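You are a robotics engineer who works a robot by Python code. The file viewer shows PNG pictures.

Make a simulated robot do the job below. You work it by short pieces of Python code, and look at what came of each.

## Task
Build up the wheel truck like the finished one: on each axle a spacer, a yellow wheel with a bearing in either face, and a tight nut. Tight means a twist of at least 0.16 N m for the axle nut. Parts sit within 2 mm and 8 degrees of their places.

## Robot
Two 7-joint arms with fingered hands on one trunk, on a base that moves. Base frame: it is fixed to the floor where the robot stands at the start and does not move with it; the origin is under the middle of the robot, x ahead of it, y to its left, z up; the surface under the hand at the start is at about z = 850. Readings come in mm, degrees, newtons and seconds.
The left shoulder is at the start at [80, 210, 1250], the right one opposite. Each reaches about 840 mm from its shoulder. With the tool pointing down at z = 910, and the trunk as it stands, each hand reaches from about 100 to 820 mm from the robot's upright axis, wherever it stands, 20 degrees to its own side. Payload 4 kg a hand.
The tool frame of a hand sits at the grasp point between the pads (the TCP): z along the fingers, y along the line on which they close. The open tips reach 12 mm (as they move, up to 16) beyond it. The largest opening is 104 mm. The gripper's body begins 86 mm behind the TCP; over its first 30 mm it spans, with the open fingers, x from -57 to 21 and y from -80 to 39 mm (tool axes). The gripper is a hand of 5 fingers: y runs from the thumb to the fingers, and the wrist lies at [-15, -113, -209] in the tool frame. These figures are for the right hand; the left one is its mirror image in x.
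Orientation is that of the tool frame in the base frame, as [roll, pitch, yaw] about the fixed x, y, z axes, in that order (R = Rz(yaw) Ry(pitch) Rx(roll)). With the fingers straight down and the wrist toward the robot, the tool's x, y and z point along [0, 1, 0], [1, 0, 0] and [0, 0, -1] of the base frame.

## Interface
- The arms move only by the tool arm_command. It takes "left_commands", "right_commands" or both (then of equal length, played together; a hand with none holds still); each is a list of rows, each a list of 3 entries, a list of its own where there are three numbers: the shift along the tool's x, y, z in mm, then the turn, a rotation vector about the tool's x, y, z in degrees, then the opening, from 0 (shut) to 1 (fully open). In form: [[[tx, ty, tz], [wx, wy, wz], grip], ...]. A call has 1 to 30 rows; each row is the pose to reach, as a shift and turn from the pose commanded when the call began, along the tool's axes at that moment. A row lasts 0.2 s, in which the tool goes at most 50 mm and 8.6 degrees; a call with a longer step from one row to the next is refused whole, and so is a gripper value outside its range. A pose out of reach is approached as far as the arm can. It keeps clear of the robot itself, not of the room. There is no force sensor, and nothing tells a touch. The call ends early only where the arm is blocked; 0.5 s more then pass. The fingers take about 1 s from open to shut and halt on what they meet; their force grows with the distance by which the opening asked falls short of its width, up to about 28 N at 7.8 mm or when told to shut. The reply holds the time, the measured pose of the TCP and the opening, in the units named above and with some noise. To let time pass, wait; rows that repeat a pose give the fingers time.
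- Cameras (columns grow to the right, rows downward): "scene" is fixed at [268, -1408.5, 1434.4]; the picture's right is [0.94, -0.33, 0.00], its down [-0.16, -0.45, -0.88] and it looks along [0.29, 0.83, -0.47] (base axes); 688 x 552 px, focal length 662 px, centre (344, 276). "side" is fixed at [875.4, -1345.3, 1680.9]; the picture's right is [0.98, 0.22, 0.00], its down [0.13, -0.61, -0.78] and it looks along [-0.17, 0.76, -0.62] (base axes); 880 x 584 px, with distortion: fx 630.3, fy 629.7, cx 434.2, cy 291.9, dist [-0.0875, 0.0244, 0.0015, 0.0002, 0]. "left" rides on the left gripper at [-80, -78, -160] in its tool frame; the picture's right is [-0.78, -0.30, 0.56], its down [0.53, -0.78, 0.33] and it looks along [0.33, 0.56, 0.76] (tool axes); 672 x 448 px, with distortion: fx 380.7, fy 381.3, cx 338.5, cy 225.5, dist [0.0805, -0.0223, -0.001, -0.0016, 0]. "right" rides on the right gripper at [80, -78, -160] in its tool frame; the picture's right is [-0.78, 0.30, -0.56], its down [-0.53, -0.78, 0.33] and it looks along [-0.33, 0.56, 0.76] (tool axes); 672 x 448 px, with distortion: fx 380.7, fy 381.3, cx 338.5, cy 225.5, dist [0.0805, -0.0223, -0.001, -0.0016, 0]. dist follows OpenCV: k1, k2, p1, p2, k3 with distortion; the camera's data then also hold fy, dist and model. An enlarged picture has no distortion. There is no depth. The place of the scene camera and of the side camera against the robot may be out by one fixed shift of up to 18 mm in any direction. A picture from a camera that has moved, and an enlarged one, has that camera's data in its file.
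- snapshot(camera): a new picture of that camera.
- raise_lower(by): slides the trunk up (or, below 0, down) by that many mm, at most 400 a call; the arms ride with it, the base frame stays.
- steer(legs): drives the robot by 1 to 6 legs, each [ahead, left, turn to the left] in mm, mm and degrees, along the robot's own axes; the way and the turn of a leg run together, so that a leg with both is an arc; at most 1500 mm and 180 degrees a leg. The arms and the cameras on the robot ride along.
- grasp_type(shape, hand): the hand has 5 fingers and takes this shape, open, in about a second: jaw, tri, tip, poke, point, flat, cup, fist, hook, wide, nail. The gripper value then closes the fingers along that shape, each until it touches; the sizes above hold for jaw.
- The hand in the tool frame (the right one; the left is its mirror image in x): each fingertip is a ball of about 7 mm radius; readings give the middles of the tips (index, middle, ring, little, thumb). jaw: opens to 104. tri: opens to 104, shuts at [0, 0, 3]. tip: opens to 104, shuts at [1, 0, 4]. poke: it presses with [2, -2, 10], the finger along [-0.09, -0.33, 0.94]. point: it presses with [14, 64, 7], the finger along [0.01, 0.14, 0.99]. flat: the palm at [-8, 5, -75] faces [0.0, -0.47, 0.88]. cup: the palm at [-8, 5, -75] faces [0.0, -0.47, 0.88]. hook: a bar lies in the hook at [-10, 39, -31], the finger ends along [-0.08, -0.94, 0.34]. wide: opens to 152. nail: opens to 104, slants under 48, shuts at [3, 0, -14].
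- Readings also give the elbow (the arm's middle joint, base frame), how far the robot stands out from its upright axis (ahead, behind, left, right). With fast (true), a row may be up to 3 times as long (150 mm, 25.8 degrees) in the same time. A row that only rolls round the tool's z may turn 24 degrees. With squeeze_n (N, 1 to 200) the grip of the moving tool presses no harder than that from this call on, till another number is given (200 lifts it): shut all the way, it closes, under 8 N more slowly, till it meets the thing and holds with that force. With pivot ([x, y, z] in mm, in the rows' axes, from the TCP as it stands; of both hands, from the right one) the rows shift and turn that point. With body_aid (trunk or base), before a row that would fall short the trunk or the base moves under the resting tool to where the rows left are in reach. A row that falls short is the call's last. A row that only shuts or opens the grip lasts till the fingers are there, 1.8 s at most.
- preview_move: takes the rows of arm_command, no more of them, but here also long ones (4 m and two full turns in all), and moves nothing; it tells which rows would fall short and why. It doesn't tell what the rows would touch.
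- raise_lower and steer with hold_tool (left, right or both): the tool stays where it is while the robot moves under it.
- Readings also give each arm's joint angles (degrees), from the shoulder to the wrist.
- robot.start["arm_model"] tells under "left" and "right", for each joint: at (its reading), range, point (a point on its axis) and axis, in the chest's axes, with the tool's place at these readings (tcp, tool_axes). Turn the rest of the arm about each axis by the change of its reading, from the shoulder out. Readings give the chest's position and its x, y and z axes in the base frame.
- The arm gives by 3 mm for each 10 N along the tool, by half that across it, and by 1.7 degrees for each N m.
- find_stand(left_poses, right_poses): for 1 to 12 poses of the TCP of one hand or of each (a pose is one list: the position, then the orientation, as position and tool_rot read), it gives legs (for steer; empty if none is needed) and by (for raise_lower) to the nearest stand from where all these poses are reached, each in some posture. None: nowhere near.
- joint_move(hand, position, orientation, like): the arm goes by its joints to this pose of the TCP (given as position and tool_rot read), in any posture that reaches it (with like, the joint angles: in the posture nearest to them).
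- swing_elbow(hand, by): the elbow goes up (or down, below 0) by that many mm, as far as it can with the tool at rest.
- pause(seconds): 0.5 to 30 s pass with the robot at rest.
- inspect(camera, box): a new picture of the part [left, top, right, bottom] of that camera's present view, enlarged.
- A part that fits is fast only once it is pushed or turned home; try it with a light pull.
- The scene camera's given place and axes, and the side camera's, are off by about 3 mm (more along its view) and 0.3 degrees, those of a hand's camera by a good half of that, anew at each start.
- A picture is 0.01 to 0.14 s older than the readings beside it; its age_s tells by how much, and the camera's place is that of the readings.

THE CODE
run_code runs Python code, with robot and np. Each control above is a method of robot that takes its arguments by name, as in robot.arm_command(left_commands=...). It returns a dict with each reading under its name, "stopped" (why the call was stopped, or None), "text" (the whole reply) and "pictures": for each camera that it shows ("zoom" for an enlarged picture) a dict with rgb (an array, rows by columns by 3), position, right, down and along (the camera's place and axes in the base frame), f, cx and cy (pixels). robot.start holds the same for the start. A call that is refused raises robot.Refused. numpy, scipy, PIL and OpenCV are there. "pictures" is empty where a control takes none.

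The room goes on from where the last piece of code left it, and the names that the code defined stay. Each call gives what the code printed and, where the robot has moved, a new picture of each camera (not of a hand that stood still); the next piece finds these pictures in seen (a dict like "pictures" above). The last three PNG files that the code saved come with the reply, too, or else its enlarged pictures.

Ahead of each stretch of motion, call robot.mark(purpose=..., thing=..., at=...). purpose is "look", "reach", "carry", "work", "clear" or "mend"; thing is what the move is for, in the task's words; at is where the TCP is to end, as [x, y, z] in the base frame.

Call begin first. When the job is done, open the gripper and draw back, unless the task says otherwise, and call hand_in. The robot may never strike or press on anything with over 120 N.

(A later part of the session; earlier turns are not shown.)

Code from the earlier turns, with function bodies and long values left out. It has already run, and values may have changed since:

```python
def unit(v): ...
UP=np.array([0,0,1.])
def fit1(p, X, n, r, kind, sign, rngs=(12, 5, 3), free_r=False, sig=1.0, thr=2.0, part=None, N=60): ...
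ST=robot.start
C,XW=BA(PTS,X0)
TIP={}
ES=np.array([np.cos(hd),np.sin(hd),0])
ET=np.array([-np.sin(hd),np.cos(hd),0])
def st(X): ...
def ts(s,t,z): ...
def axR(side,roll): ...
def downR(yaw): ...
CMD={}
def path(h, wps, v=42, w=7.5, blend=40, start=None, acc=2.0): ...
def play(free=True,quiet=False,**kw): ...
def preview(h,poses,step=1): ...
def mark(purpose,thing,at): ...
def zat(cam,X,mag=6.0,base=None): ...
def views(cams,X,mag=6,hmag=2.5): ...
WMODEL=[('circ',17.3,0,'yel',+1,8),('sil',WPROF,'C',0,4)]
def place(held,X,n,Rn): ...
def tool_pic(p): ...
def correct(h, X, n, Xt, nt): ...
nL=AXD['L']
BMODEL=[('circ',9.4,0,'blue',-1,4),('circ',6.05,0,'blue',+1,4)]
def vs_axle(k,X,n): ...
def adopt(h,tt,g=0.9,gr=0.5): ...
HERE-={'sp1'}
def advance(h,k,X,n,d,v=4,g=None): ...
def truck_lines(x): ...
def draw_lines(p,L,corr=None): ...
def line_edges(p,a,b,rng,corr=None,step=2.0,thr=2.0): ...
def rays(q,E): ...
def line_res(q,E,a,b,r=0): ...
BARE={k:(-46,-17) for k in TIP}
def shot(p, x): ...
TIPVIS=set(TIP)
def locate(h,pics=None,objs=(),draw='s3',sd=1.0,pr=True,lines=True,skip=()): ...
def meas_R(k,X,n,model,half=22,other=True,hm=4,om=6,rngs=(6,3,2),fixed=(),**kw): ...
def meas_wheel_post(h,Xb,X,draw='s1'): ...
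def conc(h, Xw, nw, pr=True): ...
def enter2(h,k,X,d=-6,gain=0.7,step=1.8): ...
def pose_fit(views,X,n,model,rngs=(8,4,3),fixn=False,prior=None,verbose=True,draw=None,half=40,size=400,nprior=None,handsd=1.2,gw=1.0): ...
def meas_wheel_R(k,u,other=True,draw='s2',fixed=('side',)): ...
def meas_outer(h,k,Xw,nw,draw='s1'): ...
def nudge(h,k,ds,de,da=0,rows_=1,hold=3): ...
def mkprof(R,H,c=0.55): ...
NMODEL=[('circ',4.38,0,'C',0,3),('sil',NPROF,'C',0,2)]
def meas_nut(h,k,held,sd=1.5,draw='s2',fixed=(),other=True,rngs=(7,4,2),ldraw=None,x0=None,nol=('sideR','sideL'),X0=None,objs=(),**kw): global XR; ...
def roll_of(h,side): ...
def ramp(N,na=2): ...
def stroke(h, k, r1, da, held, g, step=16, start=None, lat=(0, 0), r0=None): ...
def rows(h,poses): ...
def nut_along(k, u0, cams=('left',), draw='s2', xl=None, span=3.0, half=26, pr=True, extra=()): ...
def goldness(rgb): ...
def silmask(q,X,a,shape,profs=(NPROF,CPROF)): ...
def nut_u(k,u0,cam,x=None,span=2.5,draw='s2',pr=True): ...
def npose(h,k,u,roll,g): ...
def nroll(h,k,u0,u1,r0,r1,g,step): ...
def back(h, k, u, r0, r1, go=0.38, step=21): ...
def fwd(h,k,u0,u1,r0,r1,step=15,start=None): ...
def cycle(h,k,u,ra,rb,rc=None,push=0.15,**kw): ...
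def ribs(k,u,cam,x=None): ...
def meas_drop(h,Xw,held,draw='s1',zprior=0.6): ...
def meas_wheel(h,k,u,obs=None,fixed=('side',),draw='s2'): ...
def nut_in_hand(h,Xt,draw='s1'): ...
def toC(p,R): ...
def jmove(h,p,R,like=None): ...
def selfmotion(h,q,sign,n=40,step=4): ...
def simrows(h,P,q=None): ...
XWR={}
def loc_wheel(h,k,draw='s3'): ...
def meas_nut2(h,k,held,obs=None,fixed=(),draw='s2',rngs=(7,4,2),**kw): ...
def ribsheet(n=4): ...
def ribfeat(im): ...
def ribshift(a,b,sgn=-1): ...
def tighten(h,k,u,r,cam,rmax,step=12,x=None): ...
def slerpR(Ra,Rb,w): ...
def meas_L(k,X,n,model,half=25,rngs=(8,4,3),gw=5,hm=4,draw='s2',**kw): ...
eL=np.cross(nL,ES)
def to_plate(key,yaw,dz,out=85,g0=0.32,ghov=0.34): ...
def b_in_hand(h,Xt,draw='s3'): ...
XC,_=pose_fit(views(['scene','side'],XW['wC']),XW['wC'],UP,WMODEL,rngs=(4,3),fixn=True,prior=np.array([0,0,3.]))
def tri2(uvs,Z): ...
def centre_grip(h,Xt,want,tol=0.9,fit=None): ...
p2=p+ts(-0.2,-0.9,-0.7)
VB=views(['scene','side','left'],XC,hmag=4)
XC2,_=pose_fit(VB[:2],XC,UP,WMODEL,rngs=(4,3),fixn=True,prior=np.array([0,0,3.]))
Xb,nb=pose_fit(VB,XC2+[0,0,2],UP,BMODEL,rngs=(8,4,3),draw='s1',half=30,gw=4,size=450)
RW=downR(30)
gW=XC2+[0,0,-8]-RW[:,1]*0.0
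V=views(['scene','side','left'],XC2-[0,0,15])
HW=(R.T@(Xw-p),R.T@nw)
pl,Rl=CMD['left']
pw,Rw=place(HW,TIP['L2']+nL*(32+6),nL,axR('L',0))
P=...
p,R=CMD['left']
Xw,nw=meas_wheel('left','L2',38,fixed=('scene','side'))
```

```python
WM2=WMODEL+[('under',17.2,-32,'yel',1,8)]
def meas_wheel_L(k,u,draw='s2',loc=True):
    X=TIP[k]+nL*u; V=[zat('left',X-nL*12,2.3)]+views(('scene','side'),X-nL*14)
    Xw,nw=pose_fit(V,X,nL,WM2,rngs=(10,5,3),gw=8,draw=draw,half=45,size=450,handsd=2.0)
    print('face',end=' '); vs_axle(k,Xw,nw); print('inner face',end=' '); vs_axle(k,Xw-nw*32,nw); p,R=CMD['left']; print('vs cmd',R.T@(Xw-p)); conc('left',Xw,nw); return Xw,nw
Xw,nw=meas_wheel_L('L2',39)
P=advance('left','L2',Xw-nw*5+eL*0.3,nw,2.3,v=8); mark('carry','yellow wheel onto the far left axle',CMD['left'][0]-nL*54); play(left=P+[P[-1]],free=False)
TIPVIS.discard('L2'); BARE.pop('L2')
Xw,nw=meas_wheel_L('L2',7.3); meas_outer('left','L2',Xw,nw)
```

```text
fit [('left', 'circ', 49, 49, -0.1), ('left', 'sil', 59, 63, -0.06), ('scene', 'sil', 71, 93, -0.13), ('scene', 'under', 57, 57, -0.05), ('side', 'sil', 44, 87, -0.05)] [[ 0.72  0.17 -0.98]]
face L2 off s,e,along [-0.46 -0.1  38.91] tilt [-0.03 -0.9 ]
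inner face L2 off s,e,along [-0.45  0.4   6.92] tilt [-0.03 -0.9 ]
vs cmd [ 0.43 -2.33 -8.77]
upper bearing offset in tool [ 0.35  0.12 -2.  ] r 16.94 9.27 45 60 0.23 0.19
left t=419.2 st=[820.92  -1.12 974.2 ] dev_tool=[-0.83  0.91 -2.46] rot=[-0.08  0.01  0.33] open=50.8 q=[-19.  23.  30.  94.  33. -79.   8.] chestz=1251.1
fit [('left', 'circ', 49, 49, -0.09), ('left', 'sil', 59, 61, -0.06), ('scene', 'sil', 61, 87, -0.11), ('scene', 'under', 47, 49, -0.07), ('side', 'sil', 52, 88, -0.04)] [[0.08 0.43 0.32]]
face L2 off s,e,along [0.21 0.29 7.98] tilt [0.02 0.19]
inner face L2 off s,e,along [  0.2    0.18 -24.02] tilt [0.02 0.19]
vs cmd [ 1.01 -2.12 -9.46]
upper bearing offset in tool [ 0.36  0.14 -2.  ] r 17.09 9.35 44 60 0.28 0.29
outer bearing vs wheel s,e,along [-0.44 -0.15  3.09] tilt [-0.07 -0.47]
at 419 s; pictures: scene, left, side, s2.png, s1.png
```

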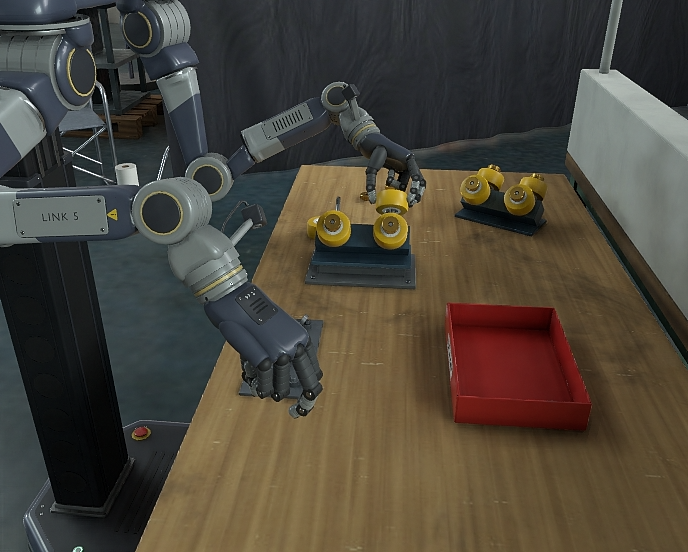

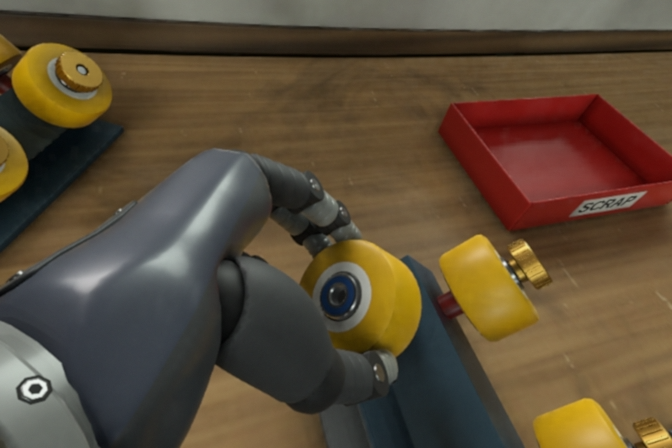

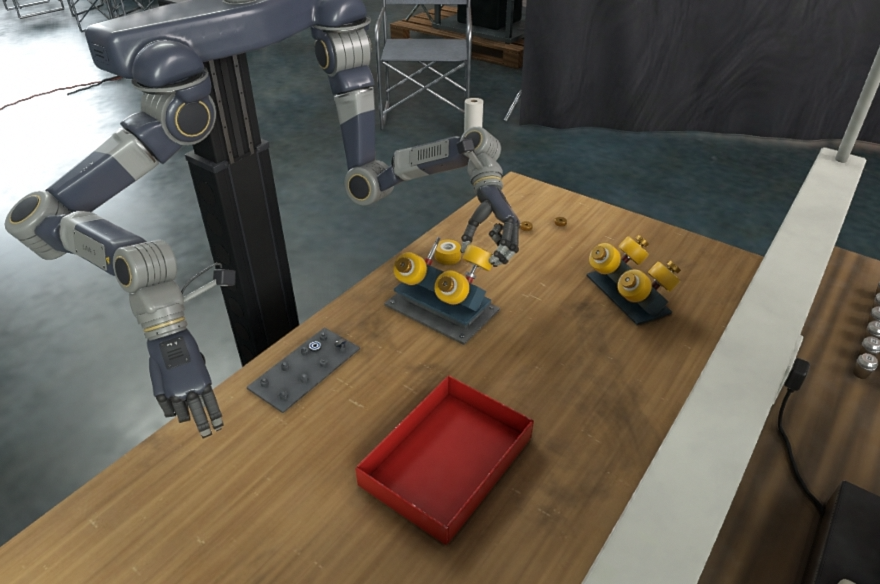

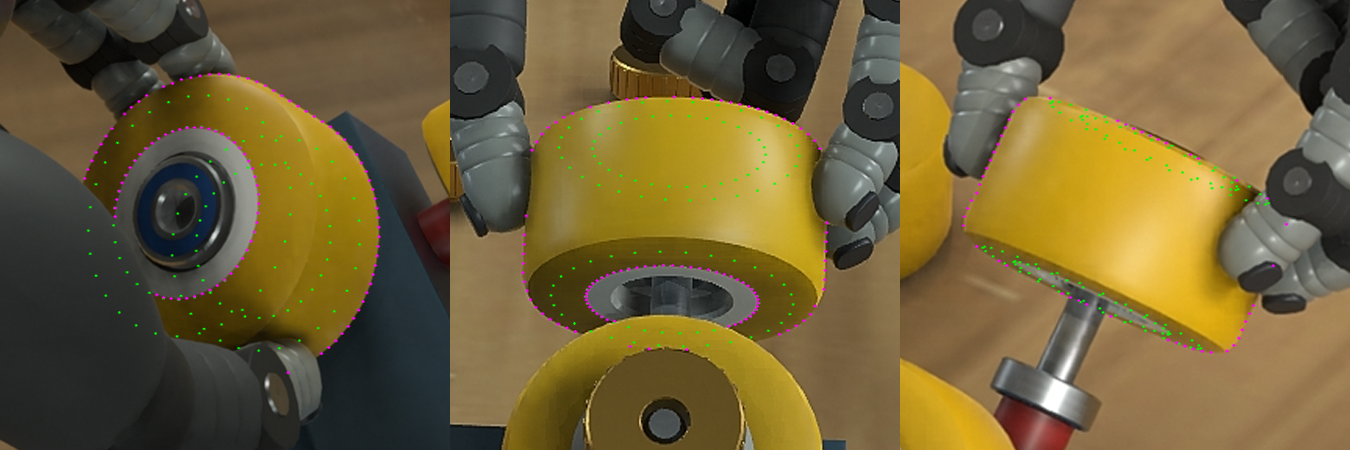

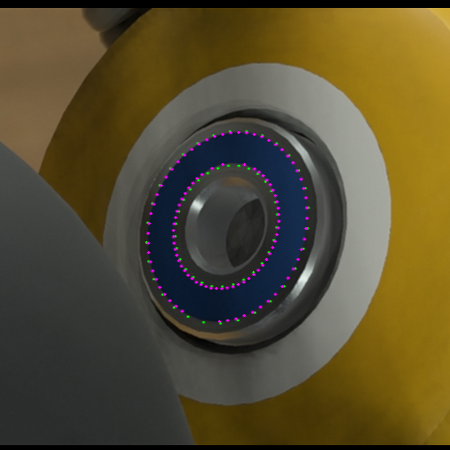

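```python
p,R=CMD['left']; p1=p-ES*0.3-eL*0.6
play(left=[(p1-nL*1.0,R,0)]+[(p1-nL*(1+5.2*w),R,0) for w in np.arange(1,5)/4]+[(p1-nL*6.2,R,0)],free=False)
Xw,nw=meas_wheel_L('L2',1.8); meas_outer('left','L2',Xw,nw)
```

```text
left t=420.5 st=[820.4   -6.29 967.4 ] dev_tool=[ 0.95  0.66 -0.22] rot=[-0.08  0.01  0.33] open=50.6 q=[-20.  23.  30.  94.  33. -77.   8.] chestz=1251.1
fit [('left', 'circ', 47, 48, -0.08), ('left', 'sil', 59, 62, -0.07), ('scene', 'sil', 52, 72, -0.1), ('scene', 'under', 32, 32, -0.07), ('side', 'sil', 59, 85, -0.03)] [[-0.67  0.82 -0.24]]
face L2 off s,e,along [0.28 1.06 0.14] tilt [-0.2   1.28]
inner face L2 off s,e,along [  0.39   0.34 -31.86] tilt [-0.2   1.28]
vs cmd [ 2.4  -1.75 -7.83]
upper bearing offset in tool [ 0.85  0.53 -1.99] r 17.09 9.7 42 22 0.37 1.19
outer bearing vs wheel s,e,along [-0.46  1.09  4.91] tilt [ 1.77 11.73]
at 421 s; pictures: scene, left, side, s2.png, s1.png
```

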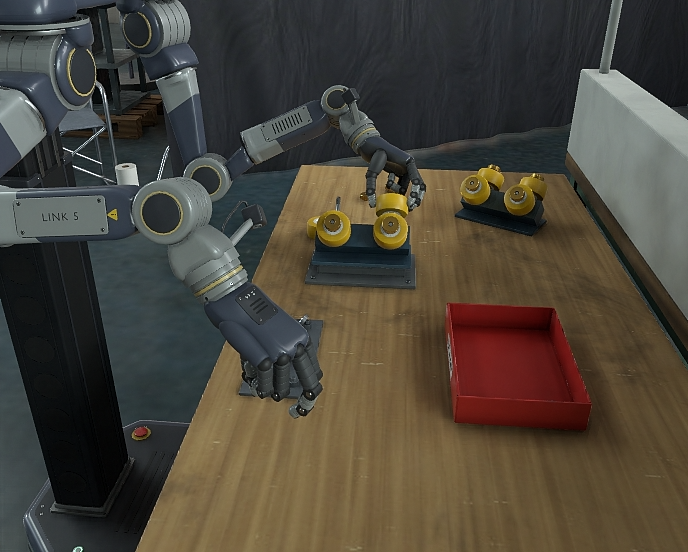

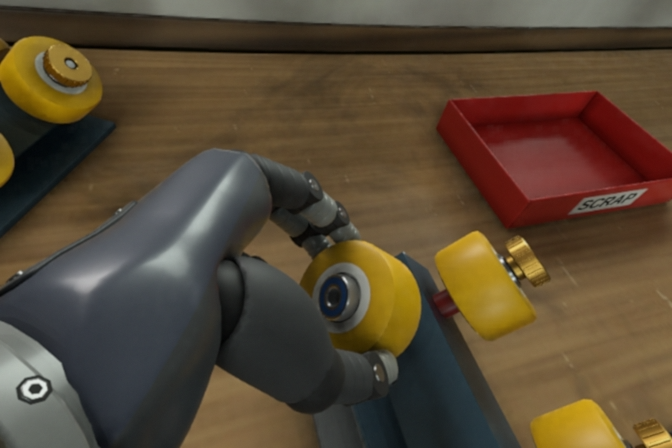

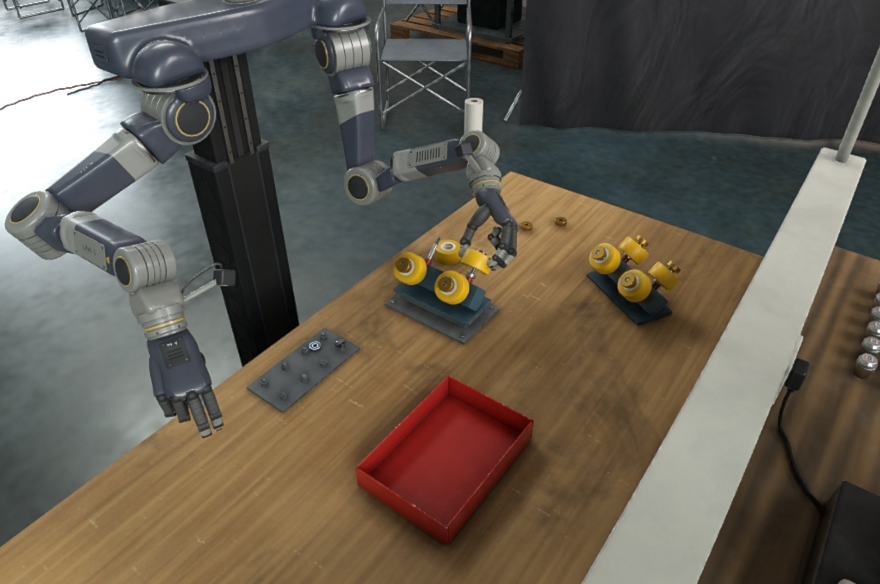

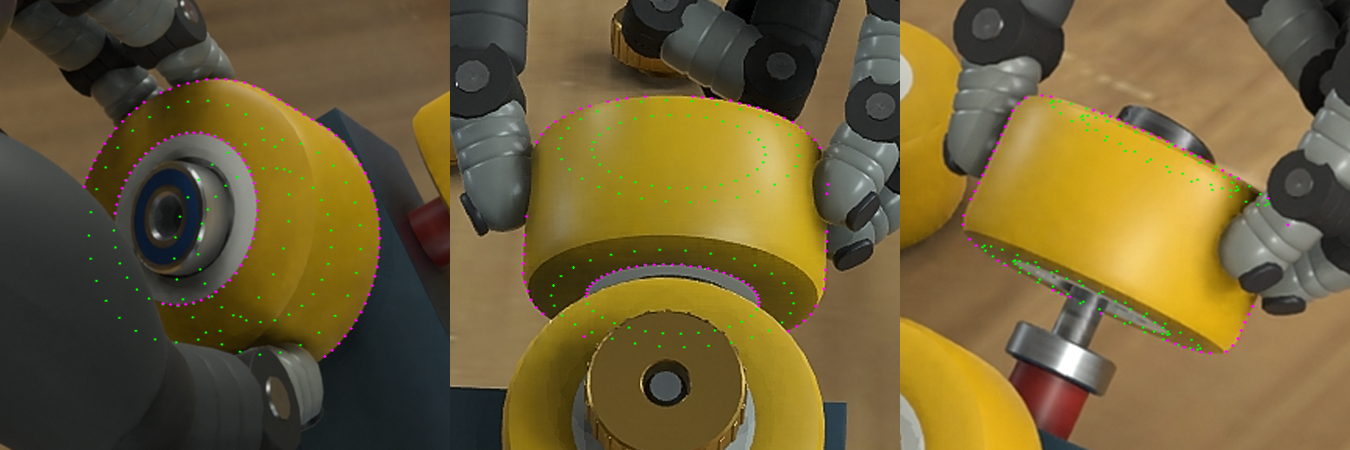

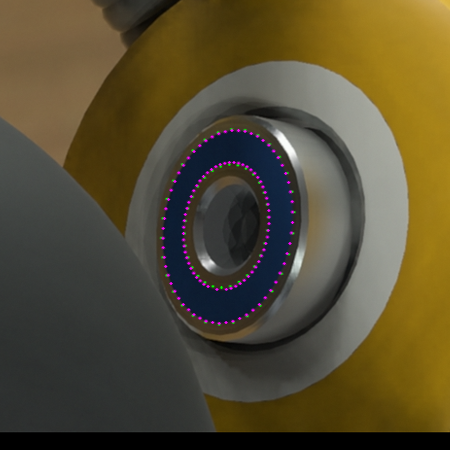

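```python
mark('mend','centre the wheel so its outer bearing settles',CMD['left'][0]+nL*2)
nudge('left','L2',-0.3,-1.2,1.8,rows_=2,hold=2)
Xw,nw=meas_wheel_L('L2',1.8); meas_outer('left','L2',Xw,nw)
```

```text
left t=421.6 st=[820.24  -5.71 970.3 ] dev_tool=[ 0.51  0.81 -0.88] rot=[-0.08  0.01  0.33] open=50.5 q=[-20.  23.  30.  94.  33. -78.   8.] chestz=1251.1
fit [('left', 'circ', 47, 48, -0.08), ('left', 'sil', 59, 62, -0.07), ('scene', 'sil', 57, 78, -0.1), ('scene', 'under', 37, 38, -0.07), ('side', 'sil', 57, 82, -0.03)] [[ 0.79  0.12 -0.33]]
face L2 off s,e,along [ 0.09 -0.58  1.78] tilt [-0.07  1.27]
inner face L2 off s,e,along [  0.13  -1.29 -30.22] tilt [-0.07  1.27]
vs cmd [ 1.96 -1.64 -7.66]
upper bearing offset in tool [ 0.51 -0.04 -2.  ] r 17.0 9.31 48 60 0.36 0.3
outer bearing vs wheel s,e,along [-0.54  0.11  2.91] tilt [ 0.25 -0.36]
at 422 s; pictures: scene, side, s2.png, s1.png
```

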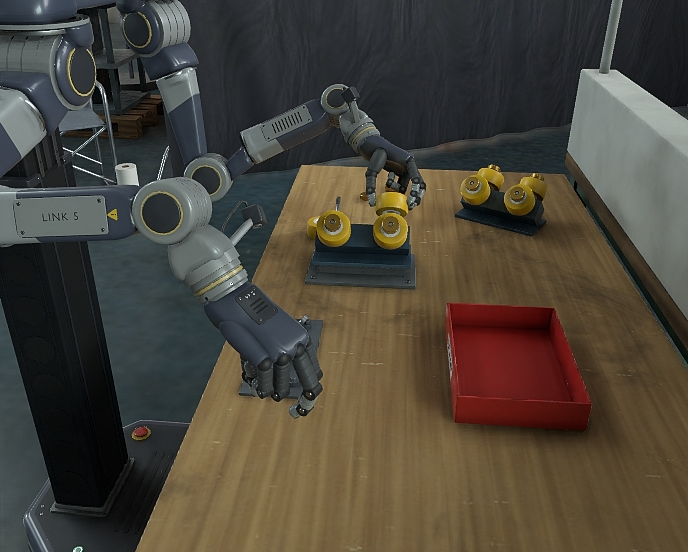

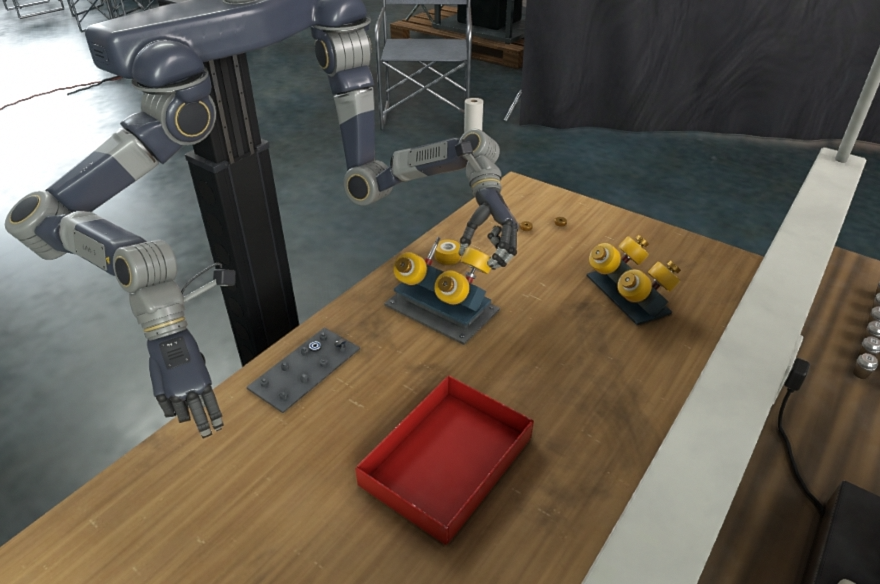

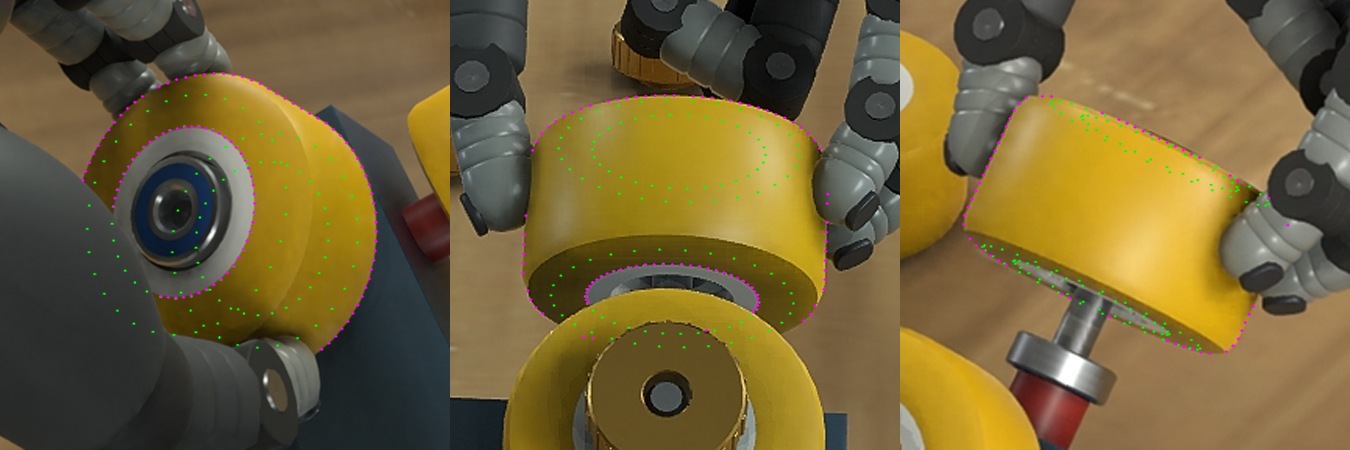

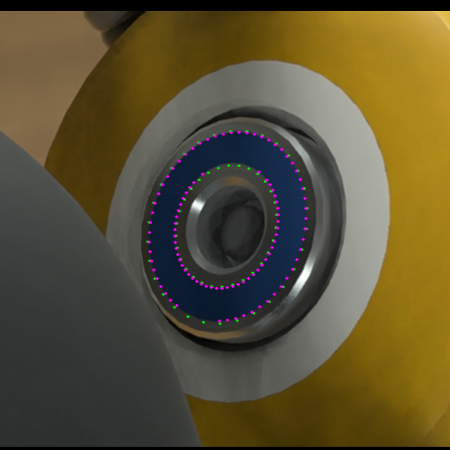

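```python
p1,R1=correct('left',Xw,unit(nw+0.25*(nL-nw)),TIP['L2']-nL*7.0-eL*0.3,nL)
P=path('left',[(p1,R1,0)],v=2.2,w=2,acc=1); mark('carry','yellow wheel onto the far left axle',p1-nL*8); play(left=P+[P[-1]],free=False)
Xw,nw=meas_wheel_L('L2',-7.2); meas_outer('left','L2',Xw,nw)
```

```text
left t=423.1 st=[820.87 -12.22 963.5 ] dev_tool=[ 0.31  1.54 -0.26] rot=[0.01 0.16 0.2 ] open=50.3 q=[-21.  22.  29.  94.  32. -77.   9.] chestz=1251.1
fit [('left', 'circ', 47, 48, -0.09), ('left', 'sil', 59, 64, -0.06), ('scene', 'sil', 54, 71, -0.1), ('side', 'sil', 61, 84, -0.04)] [[0.44 1.76 0.46]]
face L2 off s,e,along [-0.32  0.86 -6.64] tilt [0.09 0.07]
inner face L2 off s,e,along [ -0.37   0.82 -38.64] tilt [0.09 0.07]
vs cmd [ 3.12 -1.96 -8.03]
upper bearing offset in tool [-0.26  0.26 -2.  ] r 17.15 9.39 42 60 0.29 0.3
outer bearing vs wheel s,e,along [-1.49 -1.88  5.21] tilt [0.56 0.28]
at 423 s; pictures: scene, left, side, s2.png, s1.png
```

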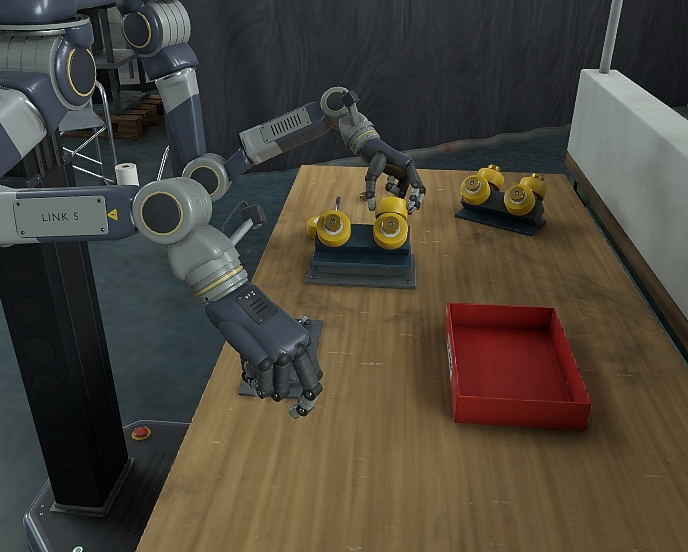

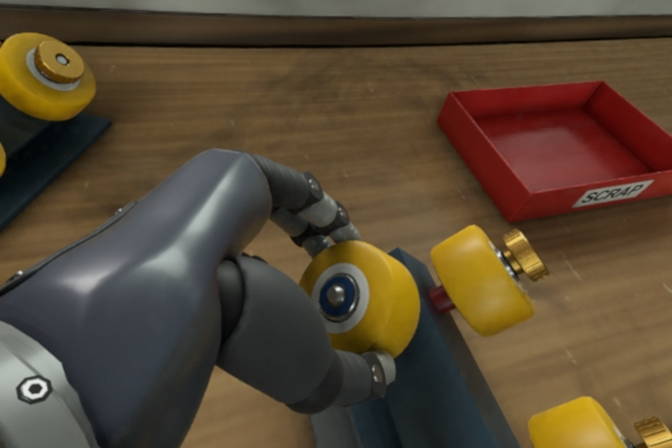

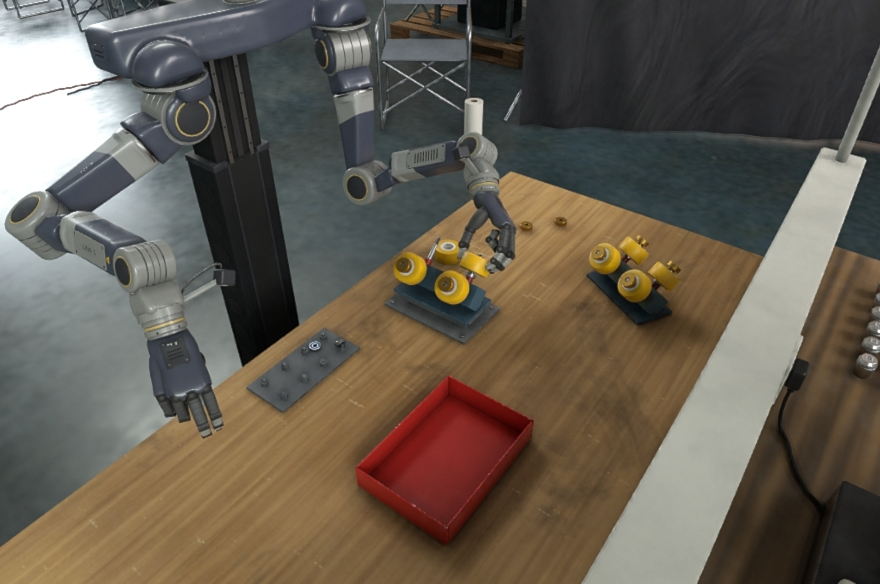

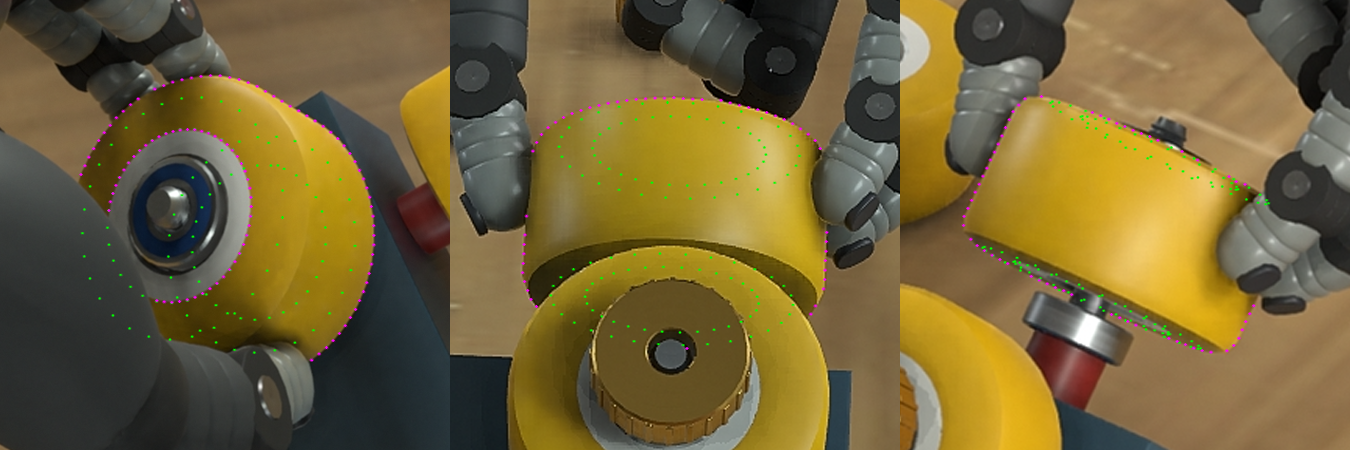

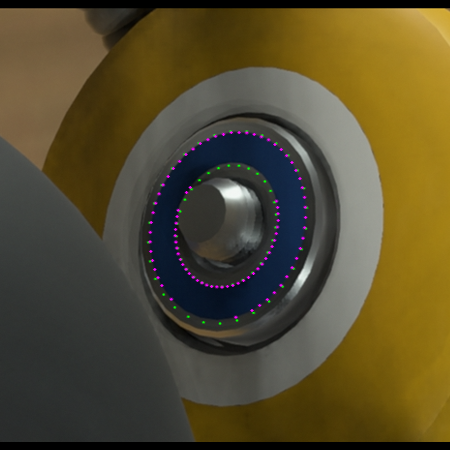

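```python
mark('work','push the wheel home on the inner bearing',CMD['left'][0]-nL*11.7)
p,R=CMD['left']; p1=p+ES*0.3-eL*0.4-nL*1.2
play(left=[(p1,R,0)]+[(p1-nL*10.5*w,R,0) for w in np.arange(1,6)/5],free=False)
Xw,nw=meas_wheel_L('L2',-14.8); meas_outer('left','L2',Xw,nw)
```

```text
left t=424.5 st=[820.82 -18.93 957.8 ] dev_tool=[ 0.    1.2  -3.19] rot=[-0.06  0.06  0.13] open=50.7 q=[-22.  22.  29.  93.  31. -75.   9.] chestz=1251.6
fit [('left', 'circ', 47, 47, -0.09), ('left', 'sil', 60, 63, -0.06), ('scene', 'sil', 50, 66, -0.09), ('scene', 'under', 4, 11, -0.07), ('side', 'sil', 54, 83, -0.05)] [[-0.14 -0.14  0.13]]
face L2 off s,e,along [  0.38   0.06 -15.16] tilt [0.   0.09]
inner face L2 off s,e,along [  0.38   0.01 -47.16] tilt [0.   0.09]
vs cmd [  2.73  -1.55 -11.2 ]
upper bearing offset in tool [ 0.43 -0.13 -2.  ] r 17.05 9.32 44 51 0.25 0.29
outer bearing vs wheel s,e,along [-1.51 -0.82  4.36] tilt [0.52 1.24]
at 425 s; pictures: scene, left, side, s2.png, s1.png
```

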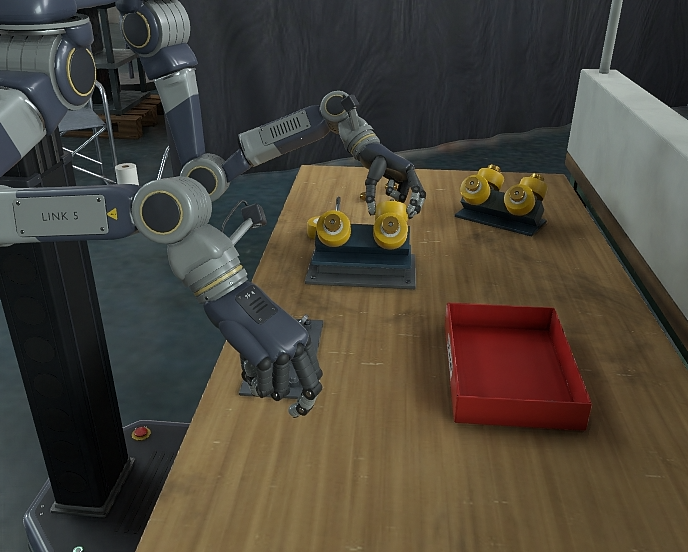

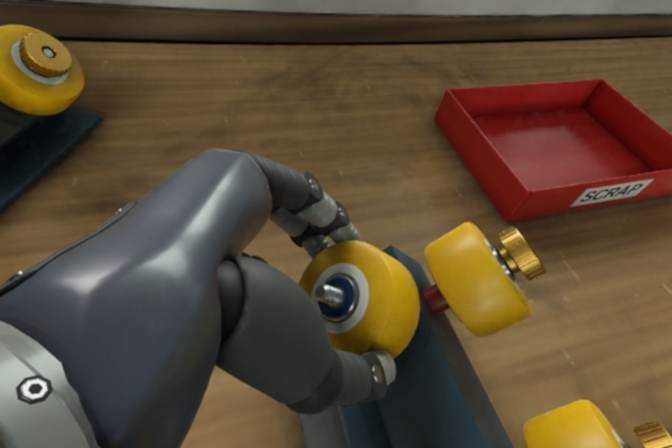

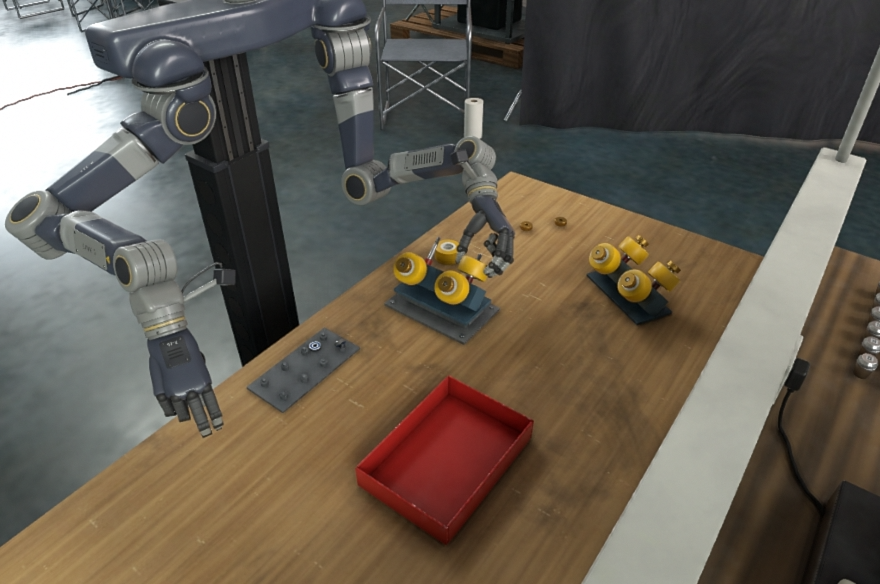

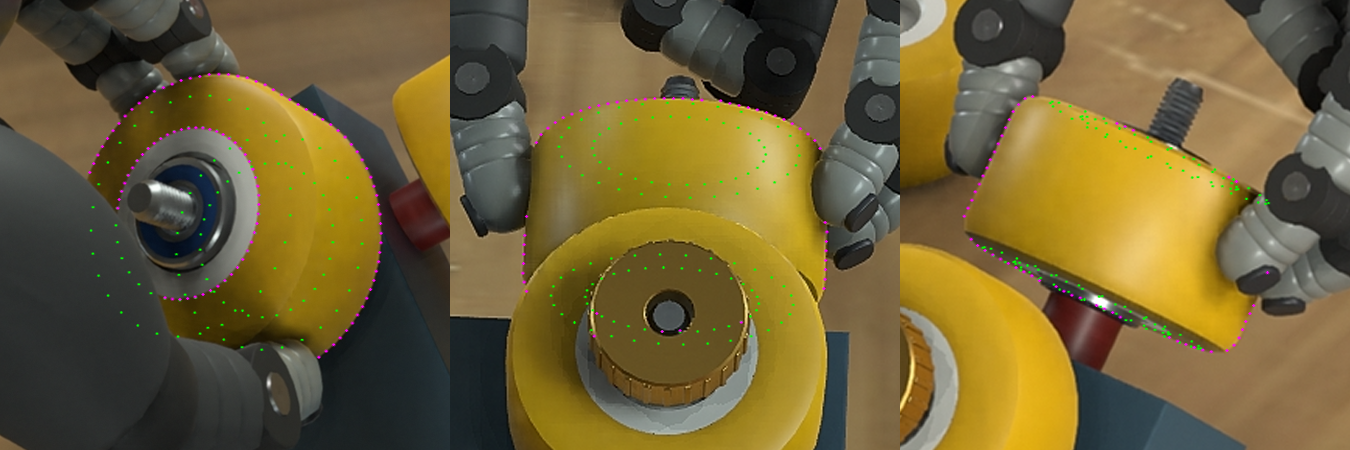

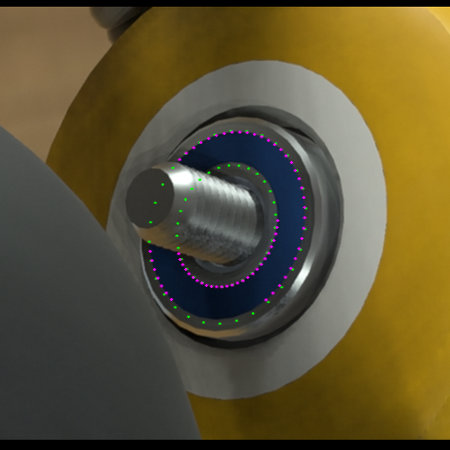

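```python
pl,Rl=CMD['left']; pu=pl+nL*3
RN=downR(10); gN=XW['n4']+[0,0,-0.2]-RN[:,1]*0.8
P0_=[(pu,Rl,0),(pu,Rl,0.68)]
P=path('left',[(pu+nL*70,Rl,0.68),(gN+[0,0,85]-ET*25,RN,0.44),(gN+[0,0,22],RN,0.42)],blend=[25,45],start=P0_[-1])
r=preview('left',P0_+P+[(gN,RN,.42)])
def nut_hover(h,k):
    z0=zat(h,XW[k]-UP*4,5); z=shot(z0,np.zeros(6)); a,b=tool_pic(z0)
    F=fit1(z,XW[k],UP,4.35,'C',0,(20,8,3),True)
    Xs,_=pose_fit([z],F['X'],UP,NMODEL,rngs=(6,4,2),fixn=True,gw=8,draw='s1',half=24,size=500,prior=UP*0.15); d=XW[k]-Xs
    print('true-read',st(d),'true-cmd',st(a+d-CMD[h][0])); return (a+d,b)
if 'every row' in r['text']:
    mark('clear','yellow wheel on the far left axle',pu+nL*55); play(left=P0_,free=False,quiet=True)
    mark('reach','axle nut',P[-1][0]); play(left=P+[P[-1]])
    X,_=pose_fit(views(['scene','side'],XW['n4']),XW['n4'],UP,NMODEL,rngs=(5,3),fixn=True,gw=6,prior=UP*2); print(st(X),st(XW['n4'])); XW['n4']=X
    tl=nut_hover('left','n4')
    X=TIP['L2']-nL*15; XWR['L2']=pose_fit(views(['side','scene'],X-nL*10),X,nL,WMODEL,rngs=(5,3),gw=8,draw='s2',half=45,nprior=0.3); vs_axle('L2',*XWR['L2'])
```

```text
every row is in reach
left fingertips at the last pose, as now bent (base frame): [[921.0, -11.0, 859.0], [926.0, 5.0, 859.0], [896.0, 30.0, 929.0], [898.0, 41.0, 934.0], [858.0, 14.0, 860.0]]
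left t=429.6 st=[814.44 369.66 884.6 ] dev_tool=[-0.85  2.08  0.51] rot=[-0.2  -0.2   0.08] open=43.8 q=[ 18.  32.  24.  78.   6. -76. -32.] chestz=1251.7
fit [('scene', 'circ', 38, 52, -0.12), ('scene', 'sil', 82, 97, -0.01), ('side', 'circ', 51, 60, -0.08), ('side', 'sil', 84, 97, -0.02)] []
[813.02 370.22 863.41] [813.03 370.28 863.3 ]
fit [('left', 'circ', 56, 60, -0.05), ('left', 'sil', 82, 91, -0.07)] []
true-read [0.07 0.18 0.05] true-cmd [ 0.51 -1.02  0.02]
fit [('side', 'sil', 54, 96, -0.03), ('scene', 'sil', 62, 70, -0.07)] []
L2 off s,e,along [  0.     0.81 -15.23] tilt [-0.16 -0.02]
at 430 s; pictures: scene, left, side, s1.png, s2.png
```

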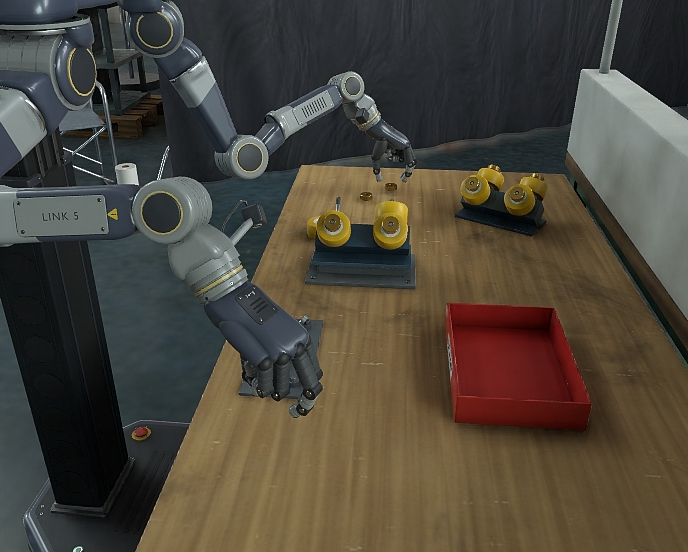

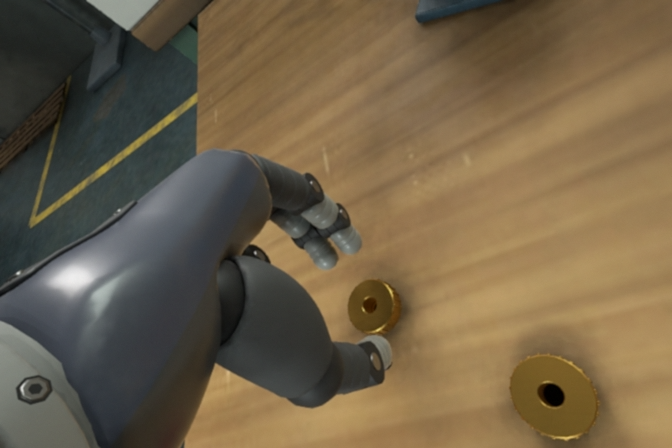

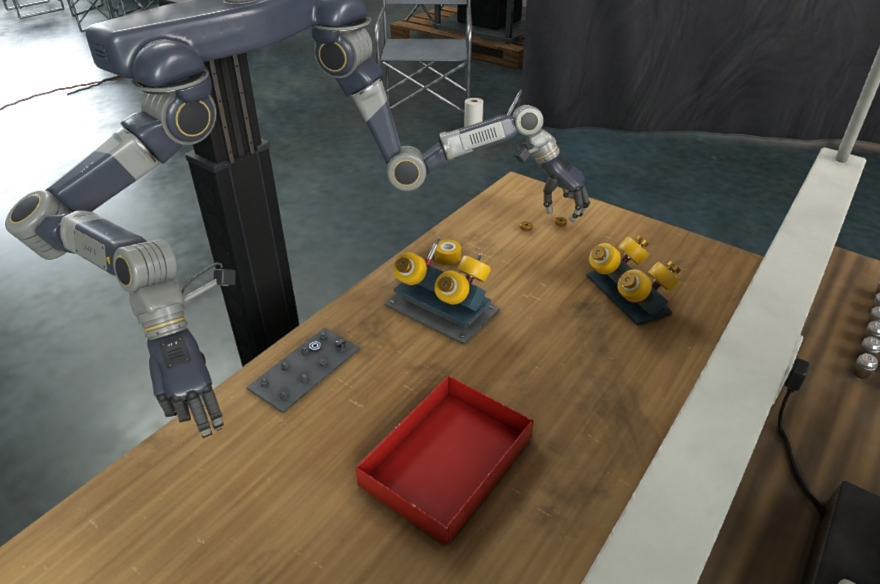

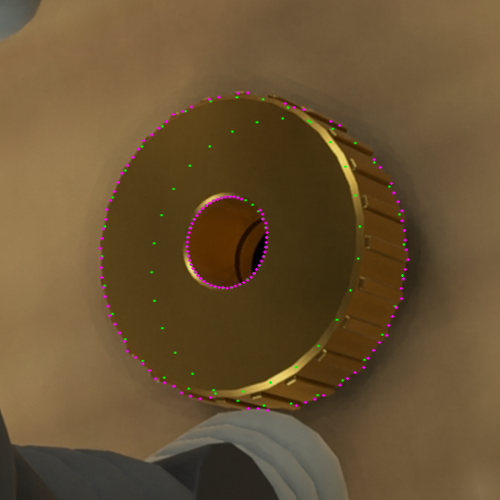

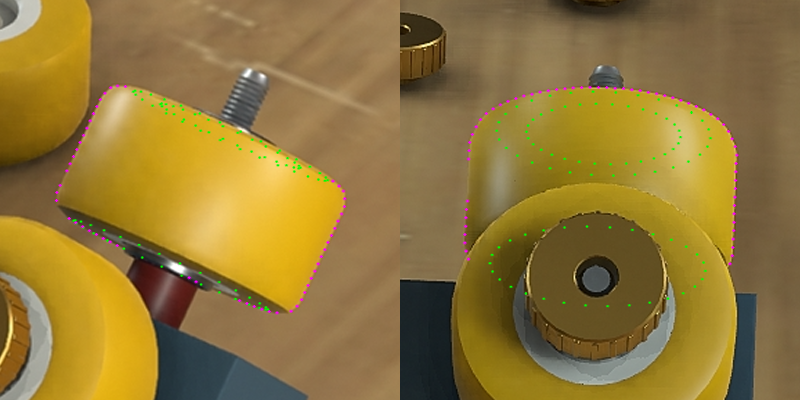

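```python
adopt('left',tl,g=0.6,gr=0)
mark('reach','axle nut',gN); play(left=path('left',[(gN,RN,0.38)],v=12),free=False); play(left=[(gN,RN,0.0)],squeeze_n=12,free=False); print(ST['left_fingertips'])
HERE.discard('n4'); HN=nut_in_hand('left',XW['n4']); print(HN)
R0L=-75
ph,Rh=place(HN,TIP['L2']+nL*(13.7+6.0),nL,axR('L',R0L))
p,R=CMD['left']
P=path('left',[(p+UP*55,R,None),(ph+nL*55,Rh,None),(ph,Rh,None)],v=40,w=7.5,blend=[35,30])
Q=P[::2]+[P[-1]]+nroll('left','L2',6,6,R0L,115,0,22)
r=preview('left',Q)
for (p_,R_,g),(q,err,el) in list(zip(Q,simrows('left',Q))): print(np.round(st(p_)),'cam',np.round(st(p_+R_@[-80,-78,-160])),np.round(q),round(err,1),np.round(el))
```

```text
left t=430.8 st=[811.17 371.8  864.2 ] dev_tool=[ 1.82 -0.77 -1.11] rot=[-0.1  -0.2   0.08] open=39.6 q=[ 18.  30.  25.  76.   7. -72. -33.] chestz=1251.8
left t=432.3 st=[811.21 371.71 864.3 ] dev_tool=[ 1.72 -0.74 -1.21] rot=[-0.2  -0.2   0.08] open=23.3 q=[ 18.  30.  25.  76.   7. -72. -33.] chestz=1251.8
[[-8.7, 18.7, 4.0], [9.6, 17.0, 3.5], [25.0, -6.2, -60.6], [36.3, -6.9, -65.8], [0.1, -18.1, 2.6]]
fit [('left', 'circ', 50, 60, -0.05), ('left', 'sil', 65, 81, -0.07)] []
(array([-1.1 ,  0.66,  0.58]), array([ 0.,  0., -1.]))
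every row is in reach
left fingertips at the last pose, as now bent (base frame): [[728.0, -334.0, 983.0], [743.0, -345.0, 989.0], [787.0, -304.0, 1022.0], [796.0, -308.0, 1030.0], [759.0, -323.0, 963.0]]
[812. 370. 872.] cam [ 749.  278. 1032.] [ 18.  31.  24.  76.   6. -73. -32.] 0.0 [488. 173. 986.]
[813. 343. 927.] cam [ 764.  256. 1094.] [ 15.  35.  23.  83.   1. -84. -21.] 0.0 [506. 169. 996.]
[813. 284. 947.] cam [ 795.  212. 1128.] [  7.  37.  23.  86.  -6. -93.  -1.] 0.0 [ 518.  149. 1002.]
[814. 225. 967.] cam [ 824.  176. 1156.] [  -0.   41.   24.   87.  -12. -102.   17.] 0.0 [ 532.  127. 1013.]
[815. 166. 987.] cam [ 847.  146. 1179.] [  -7.   45.   25.   86.  -15. -110.   35.] 0.0 [ 545.  102. 1026.]
[ 816.  106. 1007.] cam [ 864.  120. 1196.] [ -25.   55.   46.   85.  -33. -112.   41.] 0.0 [ 558.   21. 1069.]
[ 816.   41. 1012.] cam [ 873.   85. 1194.] [ -35.   60.   54.   83.  -38. -112.   56.] 0.0 [ 546.  -21. 1090.]
[816.  13. 987.] cam [ 874.   59. 1168.] [ -39.   57.   55.   82.  -36. -108.   60.] 0.0 [ 528.  -31. 1079.]
[816.  13. 987.] cam [ 874.   59. 1168.] [ -39.   57.   55.   82.  -36. -108.   60.] 0.0 [ 528.  -31. 1079.]
[817.   3. 977.] cam [ 862.   44. 1163.] [ -41.   54.   56.   84.  -32. -104.   56.] 0.0 [ 514.  -31. 1066.]
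[817.   3. 977.] cam [ 830.   38. 1169.] [-43.  48.  57.  91. -22. -98.  43.] 0.0 [ 494.  -23. 1043.]
[817.   4. 977.] cam [ 790.   40. 1167.] [-44.  42.  60.  95.  -6. -92.  25.] 0.0 [ 475.   -7. 1021.]
[817.   4. 977.] cam [ 754.   51. 1156.] [-41.  36.  61.  96.  11. -87.   6.] 0.0 [ 465.   12. 1004.]
[817.   4. 977.] cam [ 726.   71. 1136.] [-36.  34.  61.  92.  27. -87. -15.] 0.0 [466.  30. 997.]
[817.   4. 977.] cam [ 709.   96. 1111.] [-29.  34.  59.  84.  40. -91. -37.] 0.0 [482.  45. 998.]
[817.   4. 976.] cam [ 706.  124. 1083.] [-21.  38.  55.  73.  47. -99. -58.] 0.0 [ 507.   61. 1007.]
[817.   5. 976.] cam [ 716.  151. 1056.] [ -12.   42.   50.   61.   50. -107.  -78.] 0.0 [ 535.   80. 1022.]
[818.   5. 976.] cam [ 739.  174. 1034.] [  -3.   47.   37.   47.   54. -112.  -96.] 0.0 [ 559.  111. 1037.]
[818.   5. 976.] cam [ 766.  188. 1020.] [   7.   52.   11.   35.   70. -112. -111.] 0.0 [ 574.  159. 1052.]
[818.   5. 976.] cam [ 779.  192. 1016.] [  10.   55.   -1.   29.   77. -112. -118.] 0.0 [ 582.  176. 1064.]
at 432 s; pictures: scene, left, side, s1.png
```

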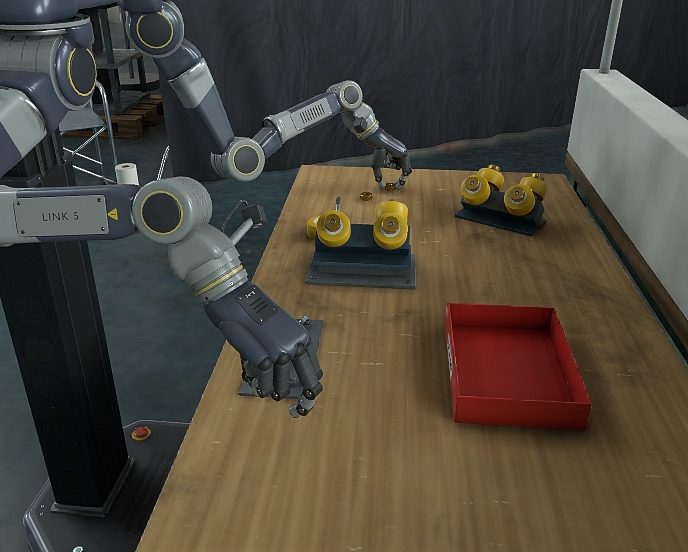

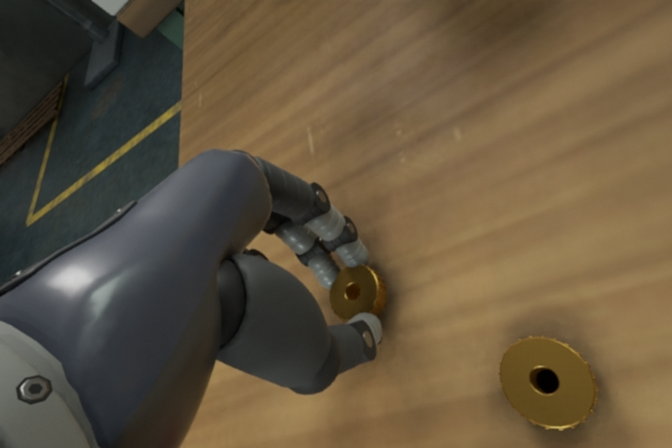

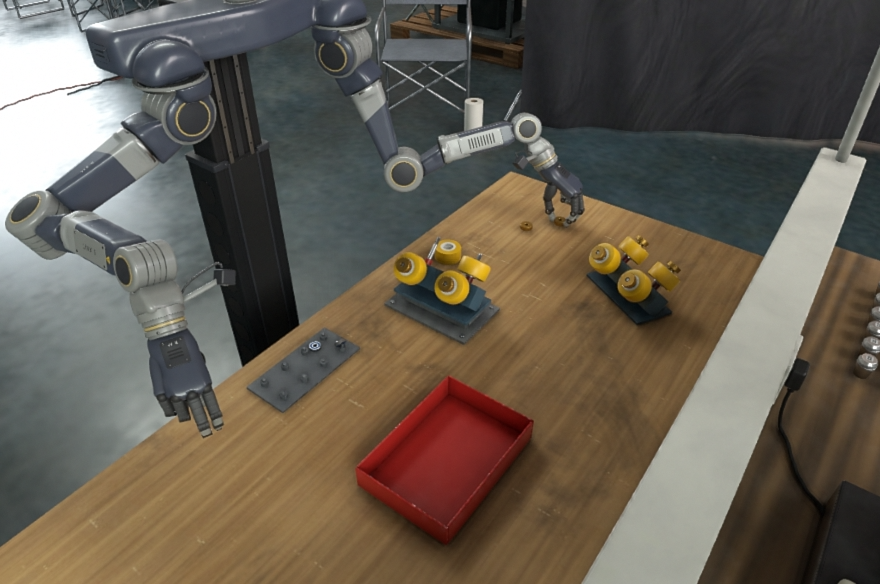

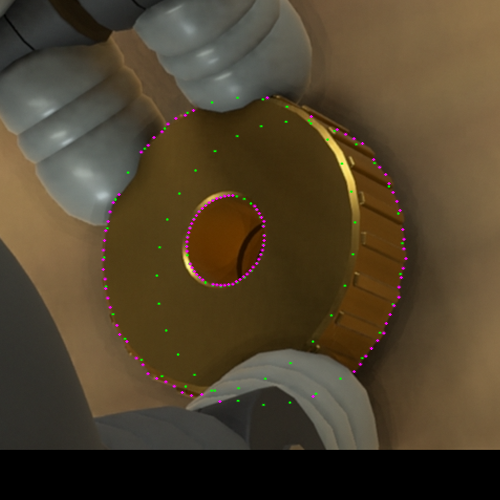

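```python
R0L=-70
ph,Rh=place(HN,TIP['L2']+nL*(13.7+6.0),nL,axR('L',R0L))
p,R=CMD['left']
P=path('left',[(p+UP*55,R,None),(ph+nL*50,Rh,None),(ph,Rh,None)],v=40,w=7.5,blend=[35,30])
mark('carry','axle nut',ph); play(left=P+[P[-1]],free=False)
Xn,nn_,tl,hd=meas_nut2('left','L2',HN,fixed=('scene','side'))
```

```text
left t=435.6 st=[818.31  16.13 989.2 ] dev_tool=[-1.72  0.8  -3.55] rot=[ 0.17  0.11 -0.17] open=22.5 q=[ -34.   51.   45.   85.  -25. -110.   62.] chestz=1249.7
fit [('left', 'circ', 29, 32, -0.08), ('left', 'sil', 68, 75, -0.06)] []
left true-read [-0.1  -0.95 -0.45] true-cmd [2.51 1.46 0.04]
fit [('left', 'circ', 25, 52, -0.02), ('left', 'sil', 52, 80, -0.08), ('scene', 'sil', 55, 82, -0.06), ('side', 'sil', 39, 74, -0.1)] []
in tool [-2.32 -0.22 -0.47] [-0.    0.02 -1.  ]
L2 off s,e,along [ 3.36 -0.22 21.8 ] tilt [0.7  1.14]
L2 off s,e,along [ 3.19 -0.5   8.11] tilt [0.7  1.14]
at 436 s; pictures: scene, left, side, s3.png, s2.png
```

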